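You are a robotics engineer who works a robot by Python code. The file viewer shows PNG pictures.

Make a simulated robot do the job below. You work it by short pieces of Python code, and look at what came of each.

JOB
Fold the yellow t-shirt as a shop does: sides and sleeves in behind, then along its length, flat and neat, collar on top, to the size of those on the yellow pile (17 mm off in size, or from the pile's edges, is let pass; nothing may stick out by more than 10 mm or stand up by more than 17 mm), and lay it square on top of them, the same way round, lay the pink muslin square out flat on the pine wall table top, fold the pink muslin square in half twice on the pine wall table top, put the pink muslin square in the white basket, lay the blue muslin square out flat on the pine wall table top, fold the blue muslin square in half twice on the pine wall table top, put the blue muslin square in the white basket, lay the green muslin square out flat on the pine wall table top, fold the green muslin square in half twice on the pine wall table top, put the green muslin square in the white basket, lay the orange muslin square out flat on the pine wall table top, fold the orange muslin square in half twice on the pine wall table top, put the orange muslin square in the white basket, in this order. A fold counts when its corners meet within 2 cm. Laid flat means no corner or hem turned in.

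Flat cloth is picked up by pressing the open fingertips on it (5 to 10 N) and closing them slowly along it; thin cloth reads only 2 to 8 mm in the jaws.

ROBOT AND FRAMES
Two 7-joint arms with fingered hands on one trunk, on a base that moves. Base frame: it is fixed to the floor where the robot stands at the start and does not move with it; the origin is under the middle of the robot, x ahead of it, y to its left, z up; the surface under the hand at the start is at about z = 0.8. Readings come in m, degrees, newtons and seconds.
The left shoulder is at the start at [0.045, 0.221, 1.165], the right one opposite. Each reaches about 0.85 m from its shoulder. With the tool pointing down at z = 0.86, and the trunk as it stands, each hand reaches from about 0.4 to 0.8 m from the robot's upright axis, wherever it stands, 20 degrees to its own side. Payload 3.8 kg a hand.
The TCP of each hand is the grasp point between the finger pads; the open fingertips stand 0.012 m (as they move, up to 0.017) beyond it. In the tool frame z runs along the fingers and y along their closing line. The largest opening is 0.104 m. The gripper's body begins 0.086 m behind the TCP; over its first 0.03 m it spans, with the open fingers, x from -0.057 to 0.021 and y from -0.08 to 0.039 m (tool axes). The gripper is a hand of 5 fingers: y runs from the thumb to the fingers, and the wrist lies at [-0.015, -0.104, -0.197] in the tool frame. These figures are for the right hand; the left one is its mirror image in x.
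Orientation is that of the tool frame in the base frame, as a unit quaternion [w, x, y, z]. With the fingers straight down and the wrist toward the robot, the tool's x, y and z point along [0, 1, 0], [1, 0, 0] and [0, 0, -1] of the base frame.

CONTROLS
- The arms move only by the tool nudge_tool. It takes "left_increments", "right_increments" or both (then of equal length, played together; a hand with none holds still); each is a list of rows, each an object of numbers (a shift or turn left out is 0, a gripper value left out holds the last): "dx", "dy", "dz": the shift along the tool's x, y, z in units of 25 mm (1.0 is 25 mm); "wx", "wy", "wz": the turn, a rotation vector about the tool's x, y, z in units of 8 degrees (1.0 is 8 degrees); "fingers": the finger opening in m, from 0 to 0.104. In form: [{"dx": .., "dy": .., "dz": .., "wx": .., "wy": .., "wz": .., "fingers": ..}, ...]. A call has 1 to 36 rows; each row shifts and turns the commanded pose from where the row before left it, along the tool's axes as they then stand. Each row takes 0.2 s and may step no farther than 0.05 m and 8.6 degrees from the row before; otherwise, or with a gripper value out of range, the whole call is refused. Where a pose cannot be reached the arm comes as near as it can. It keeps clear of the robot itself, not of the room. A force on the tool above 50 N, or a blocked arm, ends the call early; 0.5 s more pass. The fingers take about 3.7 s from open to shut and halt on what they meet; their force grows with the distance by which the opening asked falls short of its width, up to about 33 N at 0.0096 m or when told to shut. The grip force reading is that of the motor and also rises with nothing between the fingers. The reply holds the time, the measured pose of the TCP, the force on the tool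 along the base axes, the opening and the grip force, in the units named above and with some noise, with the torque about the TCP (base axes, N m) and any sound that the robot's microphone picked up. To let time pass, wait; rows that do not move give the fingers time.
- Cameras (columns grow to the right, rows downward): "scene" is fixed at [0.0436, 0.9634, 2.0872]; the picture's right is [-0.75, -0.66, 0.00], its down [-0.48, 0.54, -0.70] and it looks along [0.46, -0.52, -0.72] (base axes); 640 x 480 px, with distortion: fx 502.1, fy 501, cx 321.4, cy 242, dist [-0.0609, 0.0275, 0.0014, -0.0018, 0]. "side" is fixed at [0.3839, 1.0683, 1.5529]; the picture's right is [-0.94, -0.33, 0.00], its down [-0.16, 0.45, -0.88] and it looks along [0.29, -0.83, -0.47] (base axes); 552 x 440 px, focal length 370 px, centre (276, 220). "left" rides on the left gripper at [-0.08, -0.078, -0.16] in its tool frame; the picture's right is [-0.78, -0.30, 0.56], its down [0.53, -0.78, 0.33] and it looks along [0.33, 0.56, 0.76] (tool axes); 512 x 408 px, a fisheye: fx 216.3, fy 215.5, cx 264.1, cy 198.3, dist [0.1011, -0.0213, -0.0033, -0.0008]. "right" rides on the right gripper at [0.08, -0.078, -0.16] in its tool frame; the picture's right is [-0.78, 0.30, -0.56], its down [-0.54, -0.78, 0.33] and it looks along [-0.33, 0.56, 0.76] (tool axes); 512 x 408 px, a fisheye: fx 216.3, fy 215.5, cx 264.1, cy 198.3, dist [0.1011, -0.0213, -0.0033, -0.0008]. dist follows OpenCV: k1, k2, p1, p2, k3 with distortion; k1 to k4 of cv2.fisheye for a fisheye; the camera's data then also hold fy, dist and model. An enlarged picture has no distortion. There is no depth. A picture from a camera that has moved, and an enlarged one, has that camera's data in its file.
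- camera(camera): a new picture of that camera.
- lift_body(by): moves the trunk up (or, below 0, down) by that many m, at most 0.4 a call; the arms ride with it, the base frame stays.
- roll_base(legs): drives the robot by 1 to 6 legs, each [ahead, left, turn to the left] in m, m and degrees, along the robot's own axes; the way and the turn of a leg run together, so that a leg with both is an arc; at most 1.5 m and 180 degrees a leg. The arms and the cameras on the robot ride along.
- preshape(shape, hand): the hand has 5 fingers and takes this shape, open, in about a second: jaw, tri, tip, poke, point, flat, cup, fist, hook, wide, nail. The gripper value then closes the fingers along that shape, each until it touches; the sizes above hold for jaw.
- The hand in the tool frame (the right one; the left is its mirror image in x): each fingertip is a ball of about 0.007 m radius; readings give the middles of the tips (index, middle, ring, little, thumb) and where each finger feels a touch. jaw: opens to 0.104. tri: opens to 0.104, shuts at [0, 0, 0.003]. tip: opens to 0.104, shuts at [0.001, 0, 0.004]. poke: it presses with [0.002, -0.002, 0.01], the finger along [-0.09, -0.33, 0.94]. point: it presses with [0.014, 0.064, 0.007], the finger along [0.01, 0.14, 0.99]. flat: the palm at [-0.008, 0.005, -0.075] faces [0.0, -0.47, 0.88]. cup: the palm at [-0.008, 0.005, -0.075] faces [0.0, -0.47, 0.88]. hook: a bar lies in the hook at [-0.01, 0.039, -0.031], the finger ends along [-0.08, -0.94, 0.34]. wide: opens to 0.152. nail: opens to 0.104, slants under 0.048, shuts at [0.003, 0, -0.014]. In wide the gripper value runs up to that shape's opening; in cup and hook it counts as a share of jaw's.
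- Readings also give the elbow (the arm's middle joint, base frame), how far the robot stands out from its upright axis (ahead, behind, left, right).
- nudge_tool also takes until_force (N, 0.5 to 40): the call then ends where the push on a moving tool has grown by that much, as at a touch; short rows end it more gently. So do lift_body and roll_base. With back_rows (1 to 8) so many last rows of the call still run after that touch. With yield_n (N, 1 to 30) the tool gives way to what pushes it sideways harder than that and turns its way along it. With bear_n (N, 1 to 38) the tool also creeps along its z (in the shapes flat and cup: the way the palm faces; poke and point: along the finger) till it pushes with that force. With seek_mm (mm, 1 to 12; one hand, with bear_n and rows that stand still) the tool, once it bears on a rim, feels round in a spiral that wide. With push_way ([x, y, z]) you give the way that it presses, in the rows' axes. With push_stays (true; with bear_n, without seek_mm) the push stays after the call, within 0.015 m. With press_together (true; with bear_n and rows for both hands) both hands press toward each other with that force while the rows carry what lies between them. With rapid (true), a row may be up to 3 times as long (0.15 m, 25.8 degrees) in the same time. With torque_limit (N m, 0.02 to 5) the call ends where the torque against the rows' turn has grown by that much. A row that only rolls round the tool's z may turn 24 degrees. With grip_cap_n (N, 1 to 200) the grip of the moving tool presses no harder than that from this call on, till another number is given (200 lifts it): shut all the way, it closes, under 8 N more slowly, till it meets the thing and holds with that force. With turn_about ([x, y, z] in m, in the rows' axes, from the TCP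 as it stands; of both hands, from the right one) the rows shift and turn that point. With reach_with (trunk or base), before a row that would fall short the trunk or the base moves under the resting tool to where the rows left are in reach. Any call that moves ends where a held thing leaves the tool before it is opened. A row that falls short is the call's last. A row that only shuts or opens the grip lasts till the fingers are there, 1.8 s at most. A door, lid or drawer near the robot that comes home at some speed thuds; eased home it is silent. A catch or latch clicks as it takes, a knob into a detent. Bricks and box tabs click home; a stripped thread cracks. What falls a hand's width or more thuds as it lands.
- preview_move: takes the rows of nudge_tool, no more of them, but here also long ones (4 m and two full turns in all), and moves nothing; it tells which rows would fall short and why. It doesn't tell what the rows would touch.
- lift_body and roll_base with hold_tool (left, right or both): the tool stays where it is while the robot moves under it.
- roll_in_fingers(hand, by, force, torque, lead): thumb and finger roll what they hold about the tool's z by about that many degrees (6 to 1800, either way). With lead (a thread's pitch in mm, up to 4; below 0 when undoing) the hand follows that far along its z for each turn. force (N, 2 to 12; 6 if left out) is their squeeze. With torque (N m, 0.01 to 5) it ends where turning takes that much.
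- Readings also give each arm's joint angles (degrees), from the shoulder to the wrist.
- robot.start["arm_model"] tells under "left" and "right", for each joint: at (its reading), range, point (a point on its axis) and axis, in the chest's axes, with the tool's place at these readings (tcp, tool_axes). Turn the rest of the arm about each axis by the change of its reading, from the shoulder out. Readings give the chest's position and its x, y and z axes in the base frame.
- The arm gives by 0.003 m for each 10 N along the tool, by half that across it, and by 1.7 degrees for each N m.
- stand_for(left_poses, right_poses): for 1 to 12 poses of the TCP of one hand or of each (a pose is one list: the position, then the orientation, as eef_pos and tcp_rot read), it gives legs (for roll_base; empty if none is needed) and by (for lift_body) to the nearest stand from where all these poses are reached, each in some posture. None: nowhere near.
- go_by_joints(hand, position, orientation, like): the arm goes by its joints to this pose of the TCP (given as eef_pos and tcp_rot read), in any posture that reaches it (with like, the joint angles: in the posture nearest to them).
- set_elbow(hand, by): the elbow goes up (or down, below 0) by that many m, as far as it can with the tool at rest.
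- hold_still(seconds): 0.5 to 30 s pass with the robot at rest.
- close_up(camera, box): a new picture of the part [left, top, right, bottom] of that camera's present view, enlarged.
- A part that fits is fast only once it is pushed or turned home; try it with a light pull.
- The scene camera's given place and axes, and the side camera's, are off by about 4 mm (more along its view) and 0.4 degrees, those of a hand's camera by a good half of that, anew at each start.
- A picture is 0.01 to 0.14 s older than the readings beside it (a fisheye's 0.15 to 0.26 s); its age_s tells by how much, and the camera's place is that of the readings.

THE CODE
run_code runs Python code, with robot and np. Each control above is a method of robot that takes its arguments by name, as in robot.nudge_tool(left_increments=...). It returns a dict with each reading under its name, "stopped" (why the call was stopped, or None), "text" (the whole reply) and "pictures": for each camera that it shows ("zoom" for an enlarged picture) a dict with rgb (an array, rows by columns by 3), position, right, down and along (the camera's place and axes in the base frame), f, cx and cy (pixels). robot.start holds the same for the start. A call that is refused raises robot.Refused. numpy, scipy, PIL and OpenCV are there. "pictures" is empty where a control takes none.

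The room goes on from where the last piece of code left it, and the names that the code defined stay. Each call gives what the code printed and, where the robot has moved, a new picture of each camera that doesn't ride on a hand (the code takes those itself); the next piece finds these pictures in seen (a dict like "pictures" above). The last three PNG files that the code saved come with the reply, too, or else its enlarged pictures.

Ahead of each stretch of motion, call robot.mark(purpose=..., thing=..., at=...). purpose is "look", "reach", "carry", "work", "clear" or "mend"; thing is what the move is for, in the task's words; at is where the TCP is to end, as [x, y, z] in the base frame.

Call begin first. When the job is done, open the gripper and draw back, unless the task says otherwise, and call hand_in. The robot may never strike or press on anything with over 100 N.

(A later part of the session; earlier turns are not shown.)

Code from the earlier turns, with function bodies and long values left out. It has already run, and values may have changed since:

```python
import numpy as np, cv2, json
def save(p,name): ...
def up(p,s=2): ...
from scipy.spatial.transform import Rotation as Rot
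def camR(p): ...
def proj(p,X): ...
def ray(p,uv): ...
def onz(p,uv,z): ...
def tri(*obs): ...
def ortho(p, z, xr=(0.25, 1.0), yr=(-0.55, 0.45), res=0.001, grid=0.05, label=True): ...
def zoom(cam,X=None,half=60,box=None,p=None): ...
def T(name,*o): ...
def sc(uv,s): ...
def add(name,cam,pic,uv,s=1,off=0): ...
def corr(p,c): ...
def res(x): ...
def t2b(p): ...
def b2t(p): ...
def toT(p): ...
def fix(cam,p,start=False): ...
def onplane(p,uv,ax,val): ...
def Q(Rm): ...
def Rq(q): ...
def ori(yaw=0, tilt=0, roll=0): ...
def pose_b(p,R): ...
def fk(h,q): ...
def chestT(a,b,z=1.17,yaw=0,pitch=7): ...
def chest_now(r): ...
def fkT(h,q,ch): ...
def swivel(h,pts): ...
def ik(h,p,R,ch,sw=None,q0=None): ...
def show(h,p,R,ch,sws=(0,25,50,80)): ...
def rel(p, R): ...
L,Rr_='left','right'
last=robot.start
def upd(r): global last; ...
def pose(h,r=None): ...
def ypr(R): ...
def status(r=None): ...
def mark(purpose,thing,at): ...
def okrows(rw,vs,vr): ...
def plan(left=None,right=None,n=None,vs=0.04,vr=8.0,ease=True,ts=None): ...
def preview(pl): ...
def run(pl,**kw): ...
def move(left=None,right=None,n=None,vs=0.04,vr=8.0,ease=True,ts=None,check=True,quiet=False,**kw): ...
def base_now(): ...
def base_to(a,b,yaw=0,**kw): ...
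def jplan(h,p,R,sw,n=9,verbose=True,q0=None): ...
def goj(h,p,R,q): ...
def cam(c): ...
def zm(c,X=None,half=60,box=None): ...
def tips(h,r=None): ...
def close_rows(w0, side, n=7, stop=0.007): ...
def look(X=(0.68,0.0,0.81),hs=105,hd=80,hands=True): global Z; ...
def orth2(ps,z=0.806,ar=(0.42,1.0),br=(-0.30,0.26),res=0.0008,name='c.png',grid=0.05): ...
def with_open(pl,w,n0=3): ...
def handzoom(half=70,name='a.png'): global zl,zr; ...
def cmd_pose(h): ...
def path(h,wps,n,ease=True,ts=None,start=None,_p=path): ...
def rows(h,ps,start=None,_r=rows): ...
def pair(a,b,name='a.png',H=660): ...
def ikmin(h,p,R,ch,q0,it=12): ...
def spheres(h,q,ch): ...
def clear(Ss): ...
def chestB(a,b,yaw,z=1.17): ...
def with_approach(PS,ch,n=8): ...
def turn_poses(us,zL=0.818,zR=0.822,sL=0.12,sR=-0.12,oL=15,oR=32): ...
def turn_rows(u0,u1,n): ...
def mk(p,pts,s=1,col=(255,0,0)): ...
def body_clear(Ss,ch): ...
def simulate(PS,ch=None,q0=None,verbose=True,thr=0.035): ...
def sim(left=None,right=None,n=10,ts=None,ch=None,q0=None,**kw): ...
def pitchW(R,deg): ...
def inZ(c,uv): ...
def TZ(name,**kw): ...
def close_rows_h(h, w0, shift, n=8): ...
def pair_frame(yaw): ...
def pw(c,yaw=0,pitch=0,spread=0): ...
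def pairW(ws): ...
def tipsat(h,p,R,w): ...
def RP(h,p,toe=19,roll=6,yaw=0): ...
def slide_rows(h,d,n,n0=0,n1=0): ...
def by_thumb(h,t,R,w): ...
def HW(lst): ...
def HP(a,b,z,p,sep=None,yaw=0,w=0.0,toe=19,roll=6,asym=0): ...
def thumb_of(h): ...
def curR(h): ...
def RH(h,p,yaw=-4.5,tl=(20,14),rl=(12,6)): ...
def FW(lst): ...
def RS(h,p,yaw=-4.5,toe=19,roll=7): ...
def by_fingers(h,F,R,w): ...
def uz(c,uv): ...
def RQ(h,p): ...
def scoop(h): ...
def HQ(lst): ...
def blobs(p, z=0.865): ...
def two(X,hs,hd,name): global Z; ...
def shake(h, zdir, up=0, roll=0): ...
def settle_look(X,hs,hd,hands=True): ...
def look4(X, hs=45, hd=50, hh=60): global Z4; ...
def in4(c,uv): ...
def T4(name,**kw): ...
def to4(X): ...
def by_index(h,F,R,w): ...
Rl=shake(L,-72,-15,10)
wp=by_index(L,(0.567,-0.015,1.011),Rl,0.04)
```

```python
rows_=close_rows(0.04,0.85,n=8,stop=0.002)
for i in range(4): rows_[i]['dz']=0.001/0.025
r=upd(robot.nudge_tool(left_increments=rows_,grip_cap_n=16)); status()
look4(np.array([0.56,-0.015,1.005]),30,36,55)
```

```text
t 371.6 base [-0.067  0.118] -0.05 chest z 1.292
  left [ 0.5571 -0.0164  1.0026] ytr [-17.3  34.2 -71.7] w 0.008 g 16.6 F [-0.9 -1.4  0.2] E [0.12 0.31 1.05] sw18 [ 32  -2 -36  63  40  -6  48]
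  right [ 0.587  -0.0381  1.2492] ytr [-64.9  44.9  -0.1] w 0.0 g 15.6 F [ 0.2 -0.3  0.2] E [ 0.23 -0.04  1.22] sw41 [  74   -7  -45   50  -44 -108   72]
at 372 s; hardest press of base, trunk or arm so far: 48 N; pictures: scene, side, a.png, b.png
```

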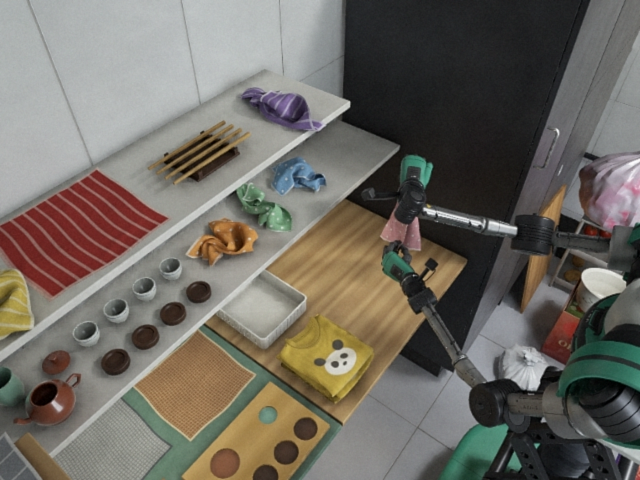

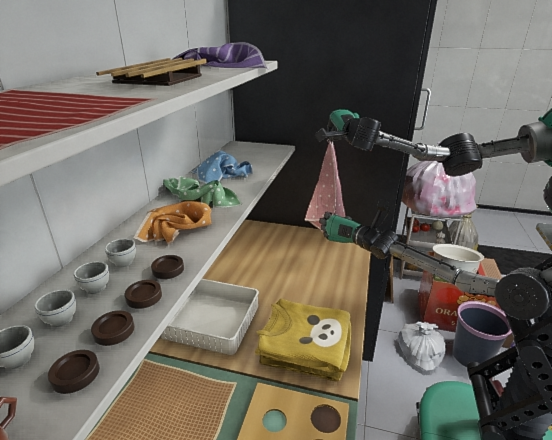

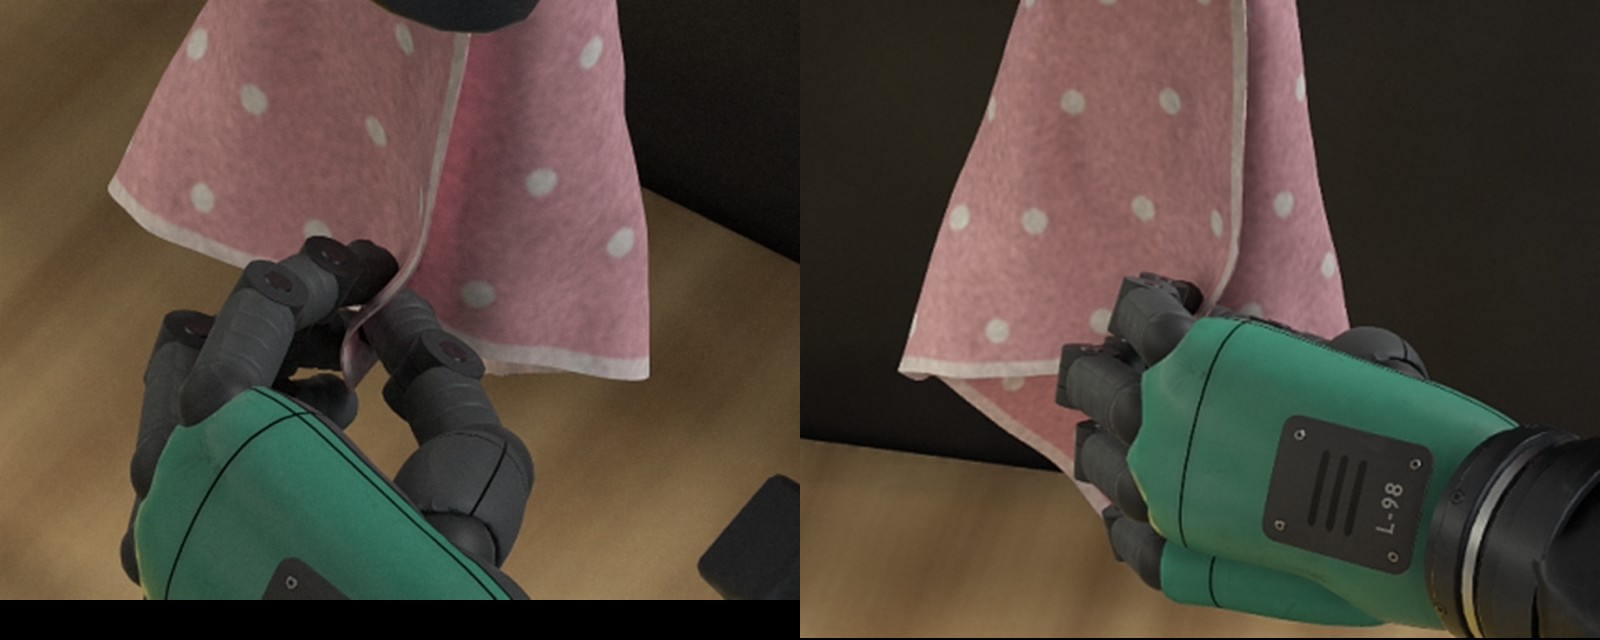

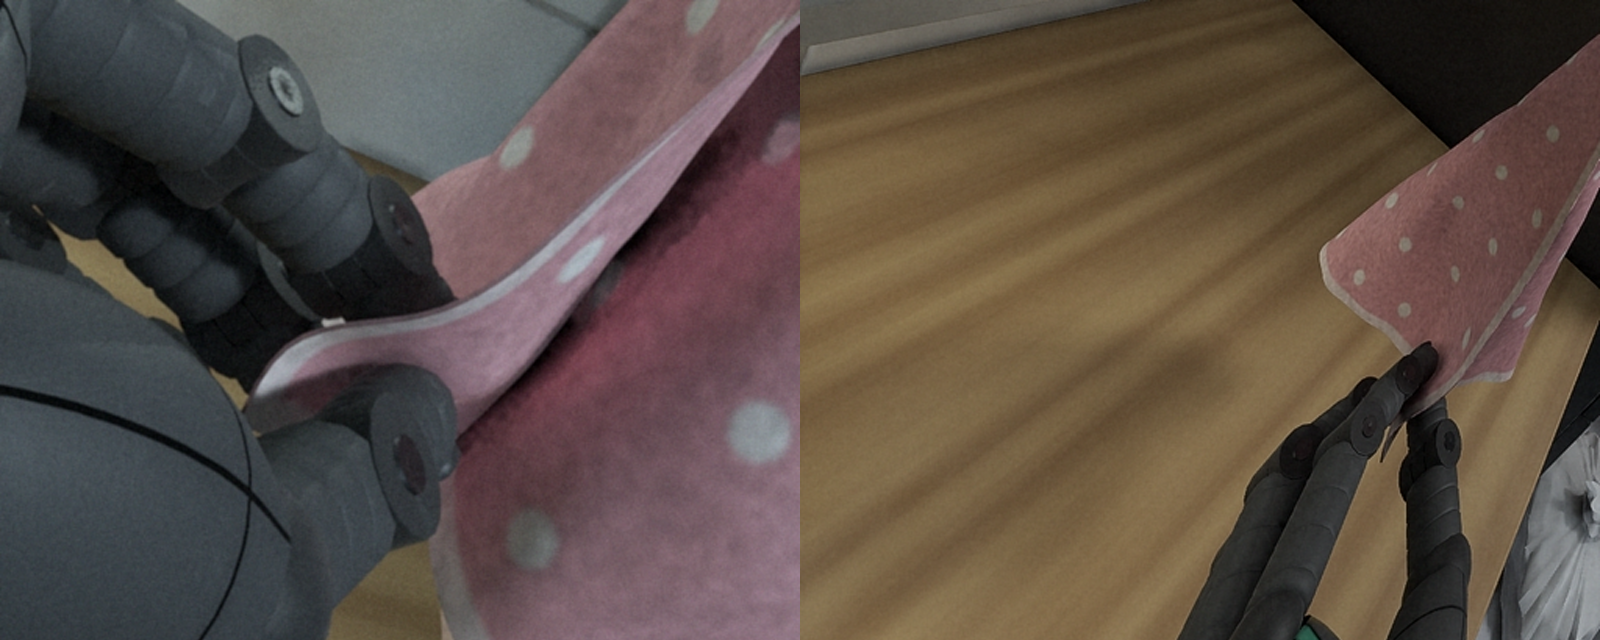

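```python
from scipy.spatial.transform import Slerp
def RR(p,yaw=-25,roll=10): return pitchW(ori(yaw,0,roll),p)
def RL(p,yaw=-15,roll=-5): return pitchW(ori(yaw,0,roll),p)
def slerp(R0_,R1_,t): return Slerp([0,1],Rot.from_matrix([R0_,R1_]))([t]).as_matrix()[0]
def spread_wps(C1,sep,Rl1,Rr1,k=4,slack=0.02,lift=0.03):
    pl0,Rl0=cmd_pose(L)[:2]; pr0,Rr0=cmd_pose(Rr_)[:2]
    c0=(pl0+pr0)/2; d0=pl0-pr0; s0=np.linalg.norm(d0); u0=d0/s0; u1=np.array([0,1.,0]); om=np.arccos(u0@u1)
    wl,wr=[],[]
    for i in range(1,k+1):
        t=i/k; u=(np.sin((1-t)*om)*u0+np.sin(t*om)*u1)/np.sin(om); s=s0+(sep-s0)*t-slack*np.sin(np.pi*t)
        c=c0+(np.array(C1)-c0)*np.array([t**1.6,t,t])+np.array([0,0,lift*np.sin(np.pi*t)])
        wl.append((c+u*s/2,slerp(Rl0,Rl1,t),0.0)); wr.append((c-u*s/2,slerp(Rr0,Rr1,t),0.0))
    return dict(left=wl,right=wr)
BC_=0.02
Wsp=spread_wps((0.41,BC_,1.13),0.24,RL(22),RR(22))
e,aa,wo,q=sim(**Wsp,n=16,thr=0.03)
def pair(lst,sep=0.24,b=None):
    b=BC_ if b is None else b
    return dict(left=[((a,b+sep/2,z-0.0018),RL(p),0.0) for a,z,p in lst],right=[((a,b-sep/2,z+0.0018),RR(p),0.0) for a,z,p in lst])
e,aa,wo,q2=sim(**pair([(0.405,1.0,15),(0.42,0.92,8),(0.50,0.875,0)]),n=12,q0=q,thr=0.03)
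e,aa,wo,q3=sim(**pair([(0.73,0.83,0),(0.735,0.825,15)]),n=8,q0=q2,ch=chestB(0.09,0.118,0,1.29),thr=0.03)
```

```text
err {'left': 0.0001, 'right': 0.0001} arm-arm (0.071, 'cam', 'cam', 13) {}
   left [ 34.  19. -38. 127.   8. -88.  33.] sw34 E [0.13 0.42 1.07]
   right [ 12.  27.  -8. 138.   5. -88.  51.] sw28 E [ 0.03 -0.23  1.04]
err {'left': 0, 'right': 0} arm-arm (0.075, 'cam', 'cam', 0) {}
   left [ 36.  12. -43.  75.  20. -59.  26.] sw34 E [0.13 0.38 1.06]
   right [ 20.  19. -19.  88.   4. -67.  48.] sw26 E [ 0.07 -0.19  1.04]
err {'left': 0, 'right': 0} arm-arm (0.075, 'cam', 'cam', 0) {('left', 'basket'): (0.023, 'knuck', 1)}
   left [ 41.   7. -42.  59.   6. -34.  28.] sw32 E [0.31 0.35 1.05]
   right [ 26.  14. -19.  72.  -9. -40.  56.] sw23 E [ 0.25 -0.17  1.03]
at 372 s; hardest press of base, trunk or arm so far: 48 N; pictures: none, as the robot has not moved
```

```python
mark('work','pink muslin square',(0.41,BC_+0.12,1.13))
r=move(**Wsp,n=16)
for _ in range(3): cam('side')
look(np.array([0.42,0.02,1.0]),100,110)
```

```text
t 375.6 base [-0.067  0.118] -0.05 chest z 1.292
  left [0.4108 0.1405 1.1306] ytr [-16.   21.1   0.8] w 0.0 g 3.0 F [-0.2  0.1  0.2] E [0.14 0.45 1.1 ] sw44 [ 42  27 -45 127  14 -86  42]
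  right [ 0.4093 -0.1007  1.1308] ytr [-19.7  21.2  18.4] w 0.0 g 15.9 F [ 0.1 -0.7  0. ] E [ 0.03 -0.25  1.05] sw33 [ 13  32  -9 138   7 -87  56]
at 377 s; hardest press of base, trunk or arm so far: 48 N; pictures: scene, side, a.png, b.png
```

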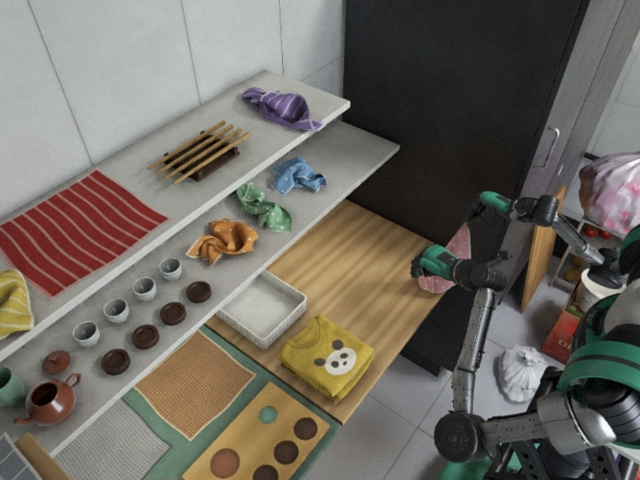

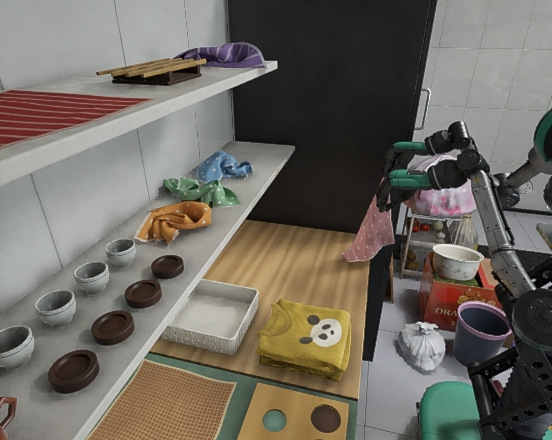

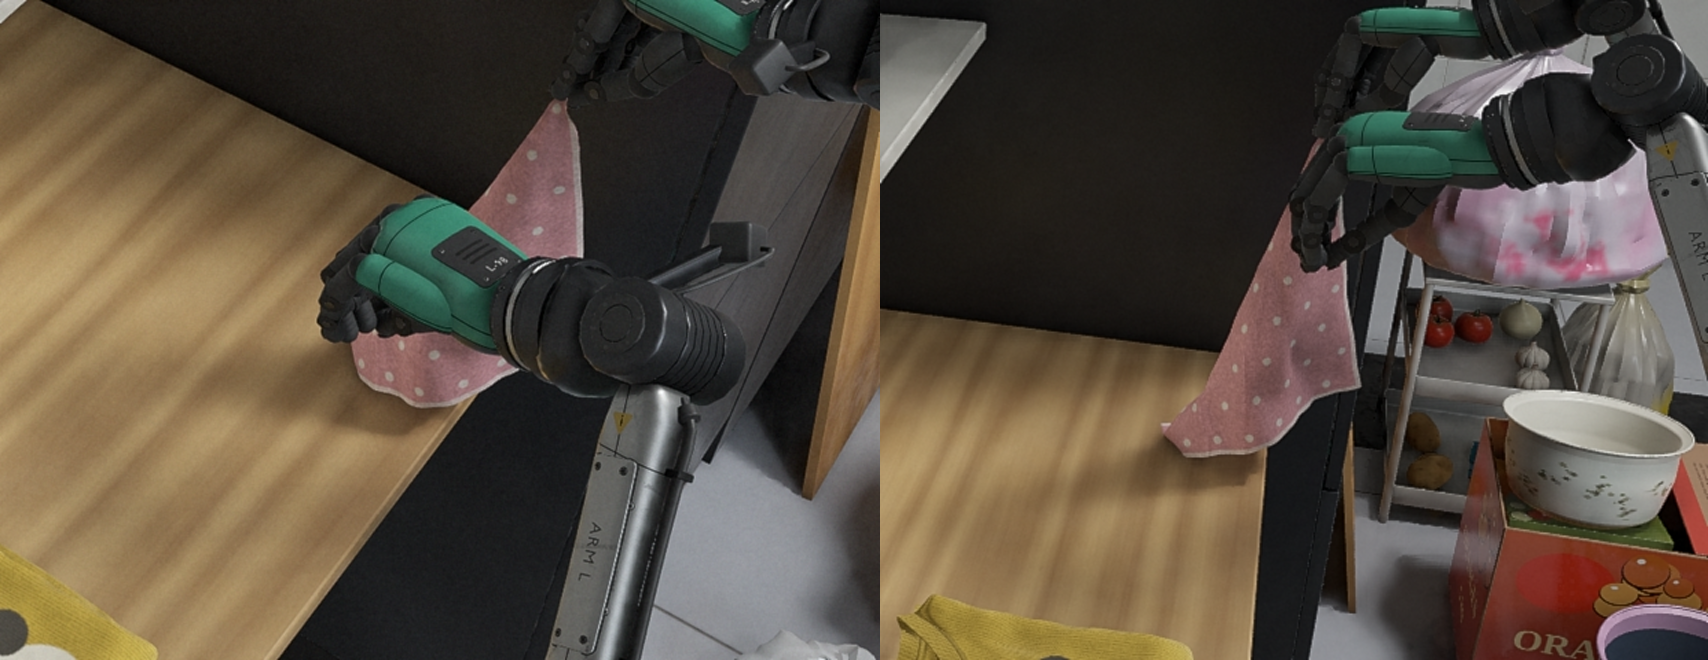

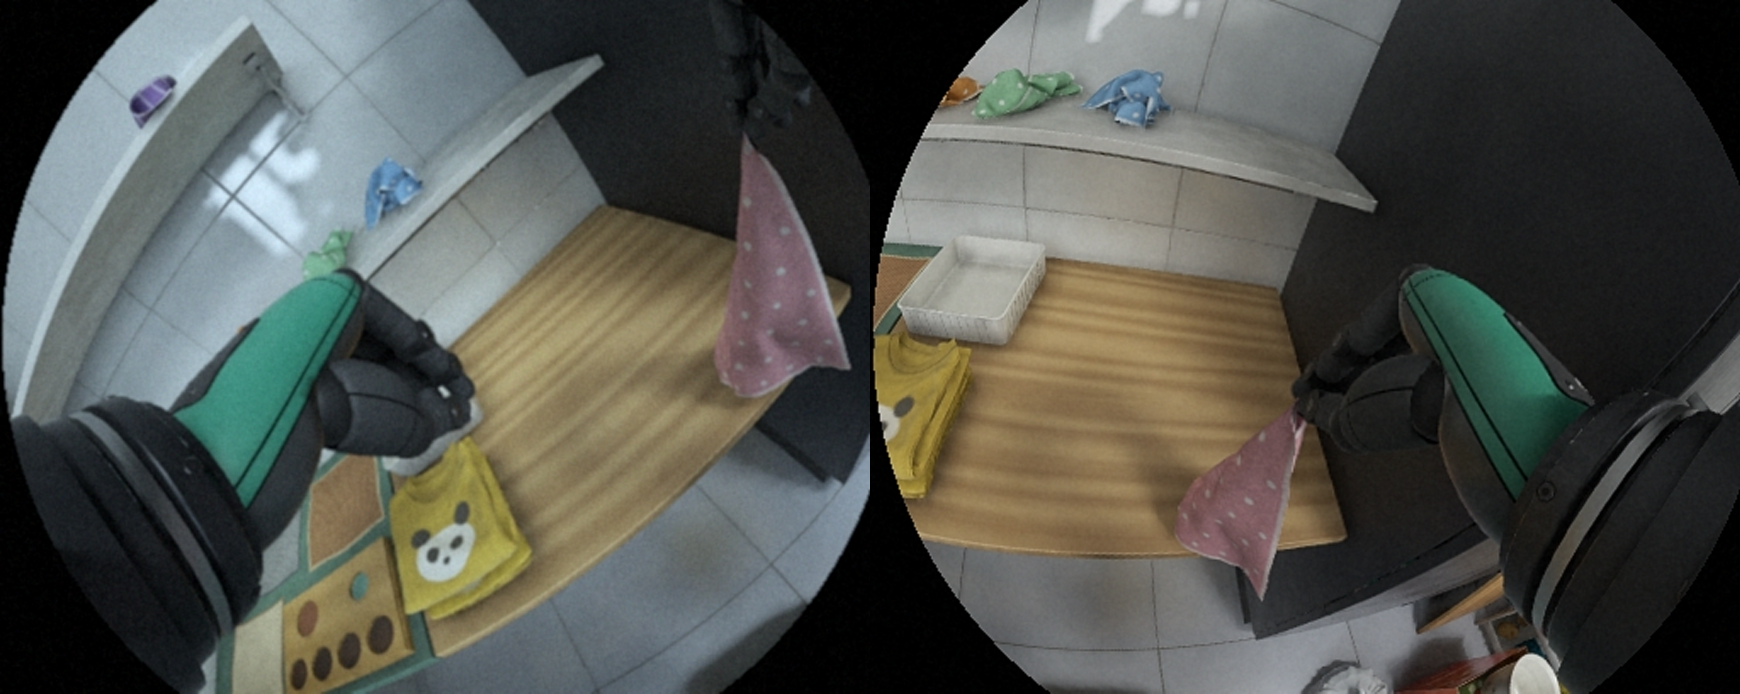

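```python
print([l for l in last['text'].split('\n') if 'fingertips' in l or 'touch' in l])
Rl=shake(L,-78,-15,10)
Wr=[((0.48,-0.08,1.21),slerp(cmd_pose(Rr_)[1],ori(-65,45,0),0.45),0),((0.585,-0.04,1.25),ori(-65,45,0),0)]
Wl=[((0.46,0.12,1.05),slerp(cmd_pose(L)[1],Rl,0.55),0.03),((0.530,0.040,1.022),Rl,0.04)]
e,aa,wo,q=sim(right=Wr,left=Wl,n=14,thr=0.03)
if aa[0]>0.02 and max(e.values())<0.002:
    mark('mend','pink muslin square',(0.53,0.04,1.02))
    r=move(right=Wr,left=Wl,n=16)
    for _ in range(4): cam('side')
    look4(np.array([0.55,-0.01,1.01]),45,50,65)
```

```text
['left_fingertips: [[-0.0054, 0.0052, 0.0044], [0.0111, 0.0038, 0.0044], [0.0268, 0.0045, -0.0004], [0.0416, 0.0058, -0.0124], [-0.0004, -0.004, 0.0028]]', 'right_fingertips: [[0.0045, 0.0054, 0.0052], [-0.0101, 0.0021, 0.0043], [-0.0275, 0.0002, 0.0012], [-0.0433, 0.002, -0.0126], [-0.0015, -0.0008, 0.0014]]']
err {'left': 0.0002, 'right': 0.0001} arm-arm (0.08, 'cam', 'cam', 0) {}
   left [ 34.  16. -46.  77.  60.  -8.  47.] sw39 E [0.12 0.4  1.06]
   right [  75.   -5.  -49.   51.  -40. -109.   73.] sw45 E [ 0.23 -0.05  1.23]
t 381.0 base [-0.067  0.118] -0.05 chest z 1.293
  left [0.5295 0.0413 1.0217] ytr [-22.4  33.1 -71.9] w 0.0399 g 0.0 F [-0.7 -1.5  0.3] E [0.12 0.4  1.06] sw39 [ 34  17 -46  78  60  -8  47]
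  right [ 0.5851 -0.0406  1.2501] ytr [-65.1  44.9  -0. ] w 0.0 g 16.0 F [ 0.1 -0.1  0.3] E [ 0.23 -0.05  1.23] sw46 [  75   -5  -50   51  -38 -110   73]
at 384 s; hardest press of base, trunk or arm so far: 48 N; pictures: scene, side, a.png, b.png
```

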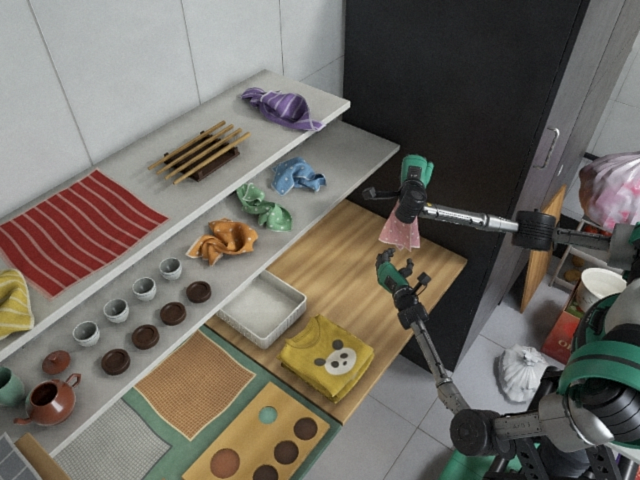

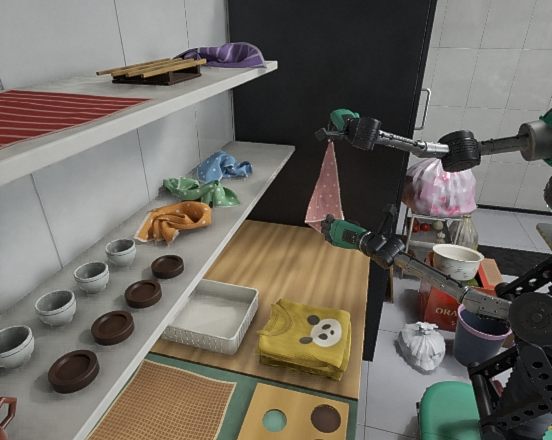

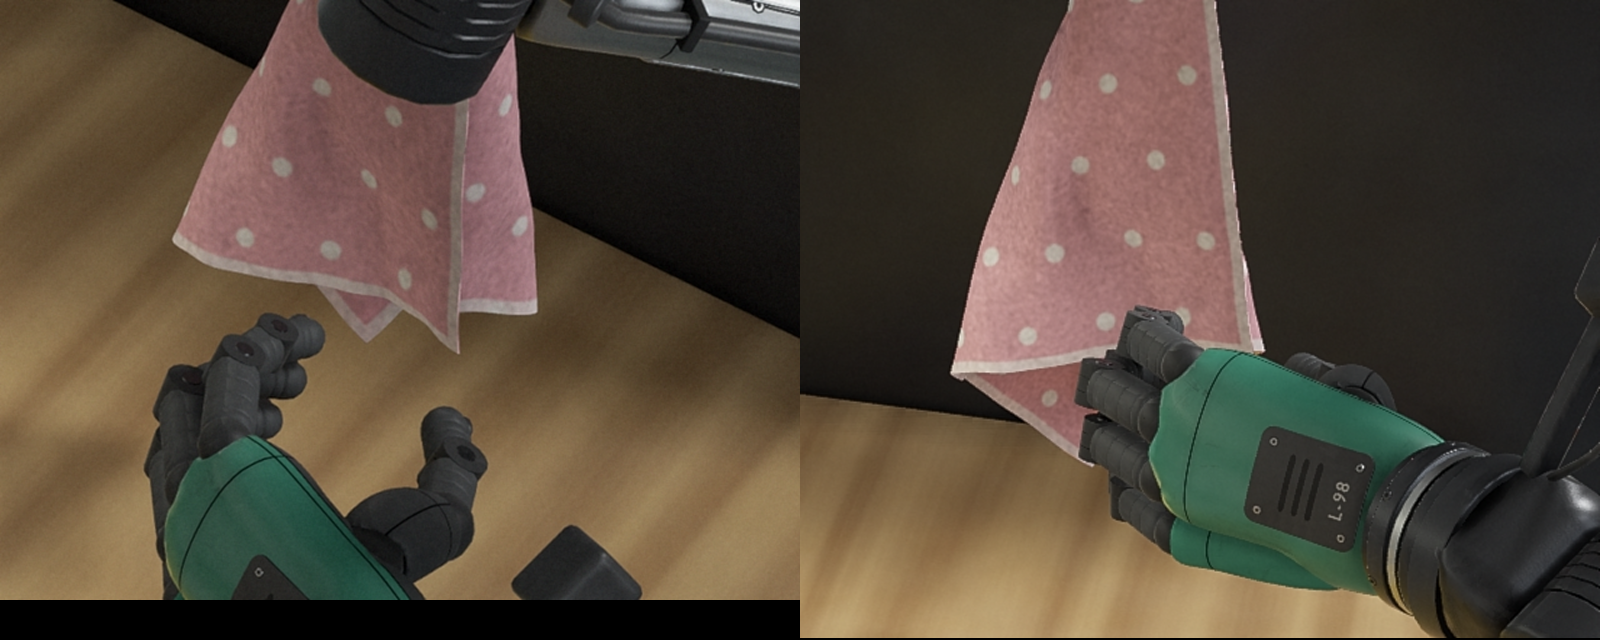

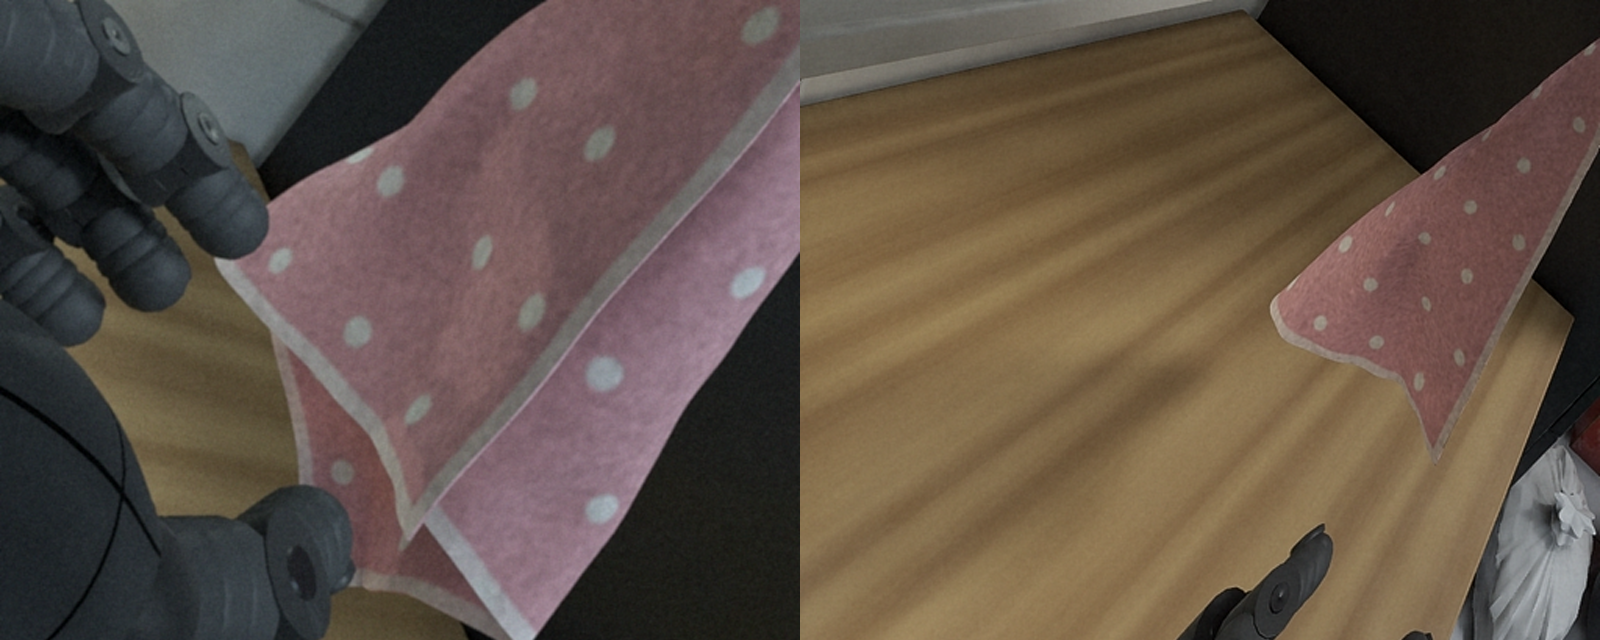

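```python
look4(np.array([0.55,-0.01,1.01]),45,50,65)
```

```text
at 384 s; hardest press of base, trunk or arm so far: 48 N; pictures: a.png, b.png
```

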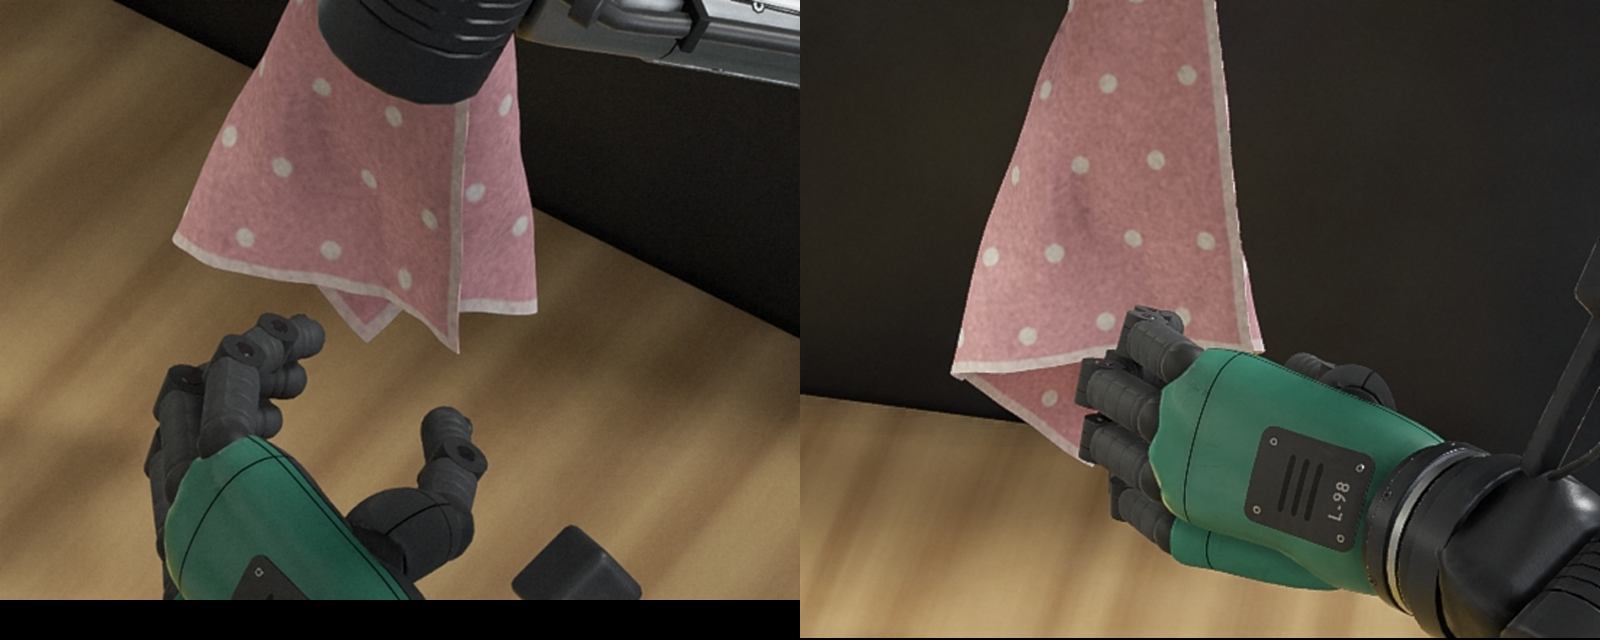

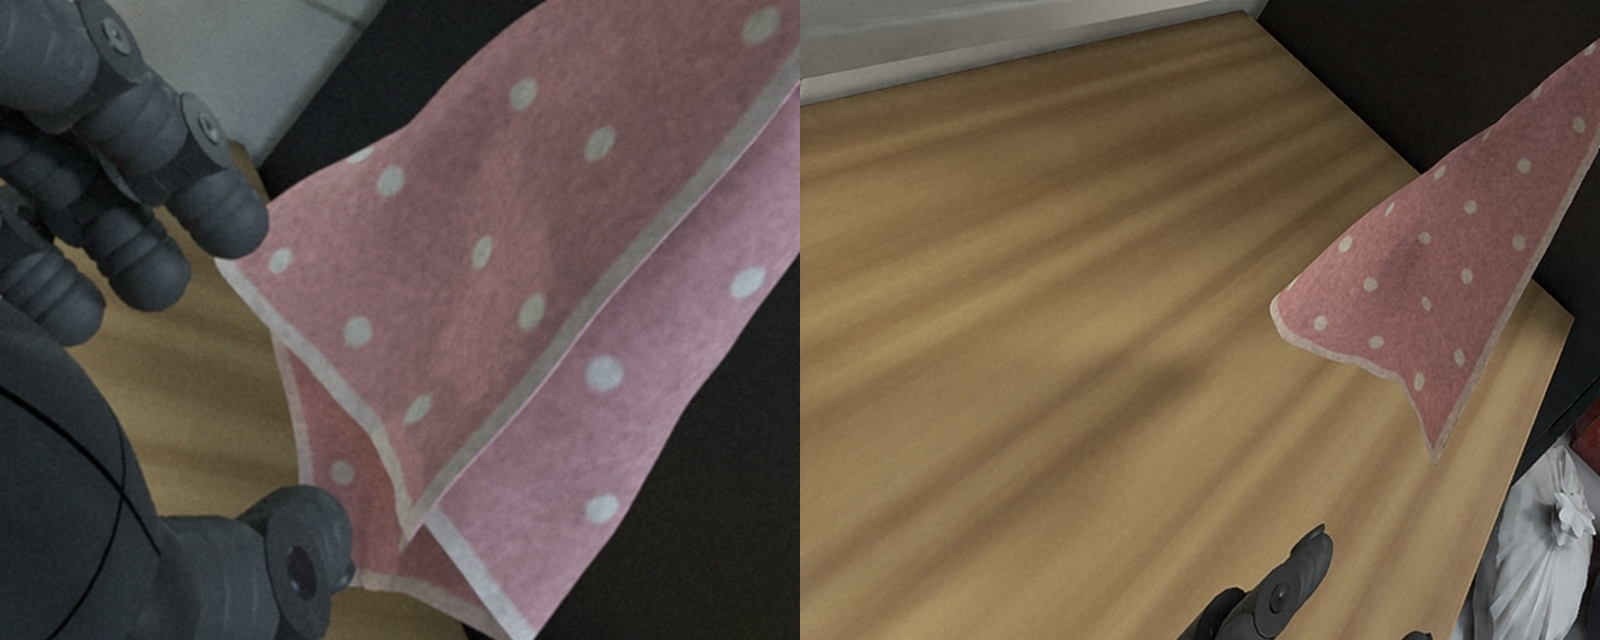

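```python
B=T4('B',scene=(458,354),left=(402,550),right=(1435,464))
d1=T4('d1',scene=(404,278),left=(418,409),right=(1419,381))
d4=T4('d4',scene=(429,217),left=(533,311),right=(1459,357),side=(1205,241))
d2=T4('d2',scene=(331,250),left=(357,332),right=(1376,343),side=(1106,322))
d5=T4('d5',scene=(369,179),left=(483,251),right=(1426,303),side=(1133,238))
D=T4('D',scene=(537,312),left=(533,642),side=(1264,350))
th=T4('thumb',scene=(442,426),left=(302,531)); ix=T4('index',scene=(306,334),left=(222,216)); tp=tips('left'); print(th-tp[4],ix-tp[0])
```

```text
B [ 0.5297 -0.0207  0.9886] [array([2.3, 3. ]), array([-2.1, -4.2]), array([ 0.9, -1.7])]
d1 [ 0.5604 -0.0339  0.9967] [array([1.6, 1.3]), array([-3.4, -2.2]), array([ 1.3, -1.4])]
d4 [ 0.5529 -0.0288  1.0355] [array([2. , 0.9]), array([-2.8, -3.8]), array([ 2. , -1.3]), array([-0.7,  1.6])]
d2 [ 0.5908 -0.0367  0.9899] [array([1.2, 0.5]), array([-1.2, -3.5]), array([ 2.5, -0.7]), array([-1.3,  2.2])]
d5 [ 0.5828 -0.0411  1.0268] [array([ 1.5, -0.7]), array([-2.2, -3. ]), array([ 2.3, -0.4]), array([-1.3,  2.2])]
D [ 0.5277 -0.0785  0.9656] [array([ 2.9, -1.9]), array([-5.3, -1.8]), array([ 1. , -0.1])]
thumb [0.5107 0.0287 1.0103] [array([ 1.2, -0.7]), array([-2.2, -0.2])]
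index [0.5607 0.0383 1.0288] [array([-1.2,  1.8]), array([ 3.3, -0.2])]
[ 0.0068 -0.0057 -0.0062] [ 0.0045 -0.0011 -0.0028]
at 384 s; hardest press of base, trunk or arm so far: 48 N; pictures: none, as the robot has not moved
```

```python
Rl=shake(L,-70,-10,8)
wp=by_index(L,(0.564,-0.026,1.023),Rl,0.048); print(wp[0]); print(tipsat(L,wp[0],Rl,0.048))
e,aa,wo,q=sim(left=[wp],n=6,thr=0.03)
mark('mend','pink muslin square',wp[0])
r=move(left=[wp],n=6,quiet=True)
look4(np.array([0.55,-0.025,1.01]),30,36,55)
```

```text
[ 0.534  -0.0308  1.0136]
[[ 0.564 -0.026  1.023]
 [ 0.565 -0.022  1.006]
 [ 0.566 -0.015  0.991]
 [ 0.561  0.002  0.979]
 [ 0.505 -0.043  1.009]]
err {'left': 0} arm-arm (0.116, 'cam', 'fore', 5) {('left', 'body'): (-0.007, 'elbow', 5)}
   left [ 24.  -8. -29.  68.  37.  -6.  44.] sw4 E [0.08 0.28 1.04]
at 386 s; hardest press of base, trunk or arm so far: 48 N; pictures: scene, side, a.png, b.png
```

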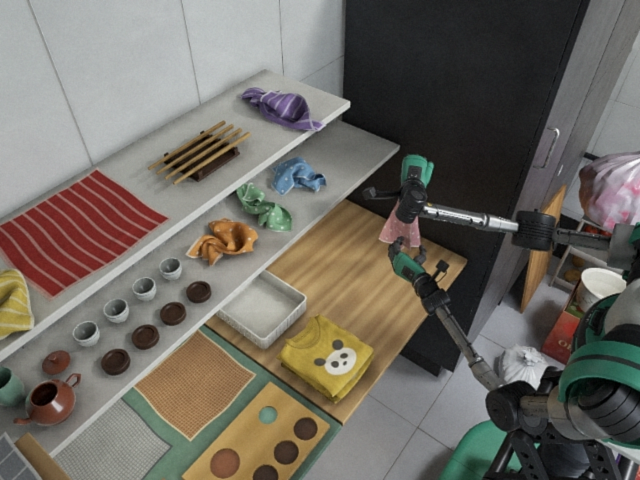

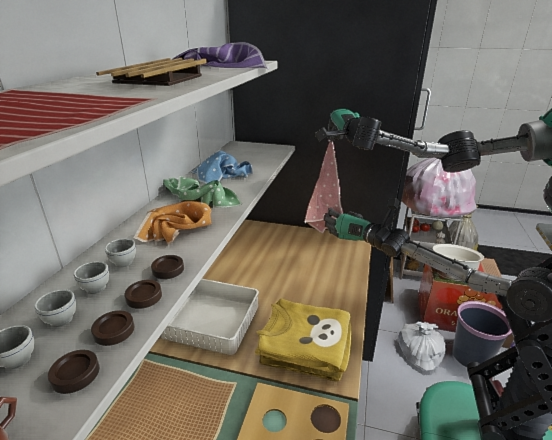

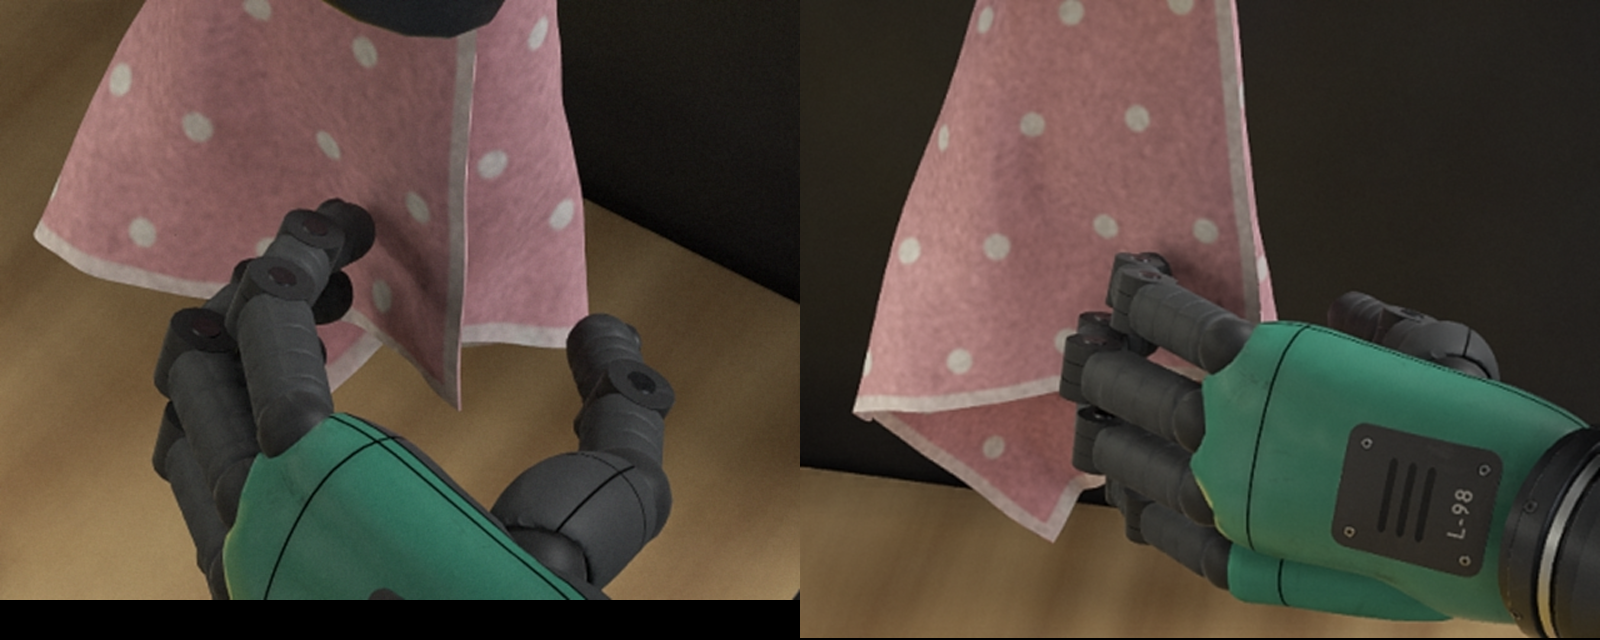

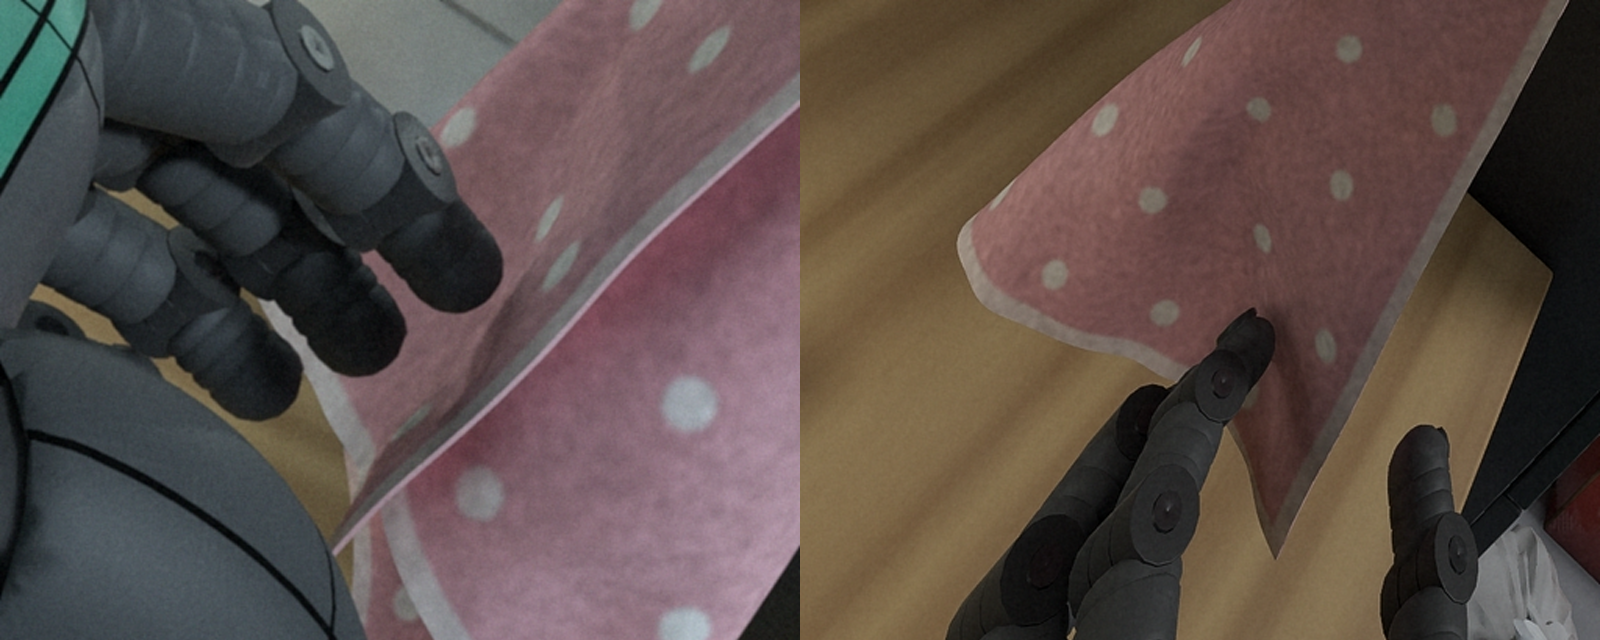

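```python
def ft(h):
    for l in last['text'].split('\n'):
        if l.startswith(h) and ('fingertips' in l or 'touch' in l or 'width' in l or 'gripper_force' in l): print('   ',l)
rows_=close_rows(0.048,0.85,n=9,stop=0.007)
for i in range(4): rows_[i]['dz']=0.001/0.025
r=upd(robot.nudge_tool(left_increments=rows_,grip_cap_n=16)); status(); ft(L)
look4(np.array([0.555,-0.03,1.015]),22,30,40)
```

```text
t 389.5 base [-0.067  0.118] -0.05 chest z 1.292
  left [ 0.5527 -0.0293  1.0151] ytr [-17.6  37.1 -77.3] w 0.0 g 15.4 F [-0.8 -1.3  0.2] E [0.11 0.29 1.05] sw12 [ 29  -6 -33  64  20  -4  68]
  right [ 0.5861 -0.0404  1.2497] ytr [-65.   44.8  -0.1] w 0.0 g 16.0 F [ 0.2 -0.2  0.3] E [ 0.23 -0.05  1.23] sw46 [  75   -5  -50   51  -38 -110   73]
    left_width: 0.0
    left_gripper_force: 15.4
    left_fingertips: [[-0.0089, 0.0039, 0.0045], [0.0119, 0.0002, 0.0041], [0.0281, -0.0002, -0.0003], [0.0419, 0.0021, -0.0116], [-0.0009, -0.007, 0.0031]]
at 391 s; hardest press of base, trunk or arm so far: 48 N; pictures: scene, side, a.png, b.png
```

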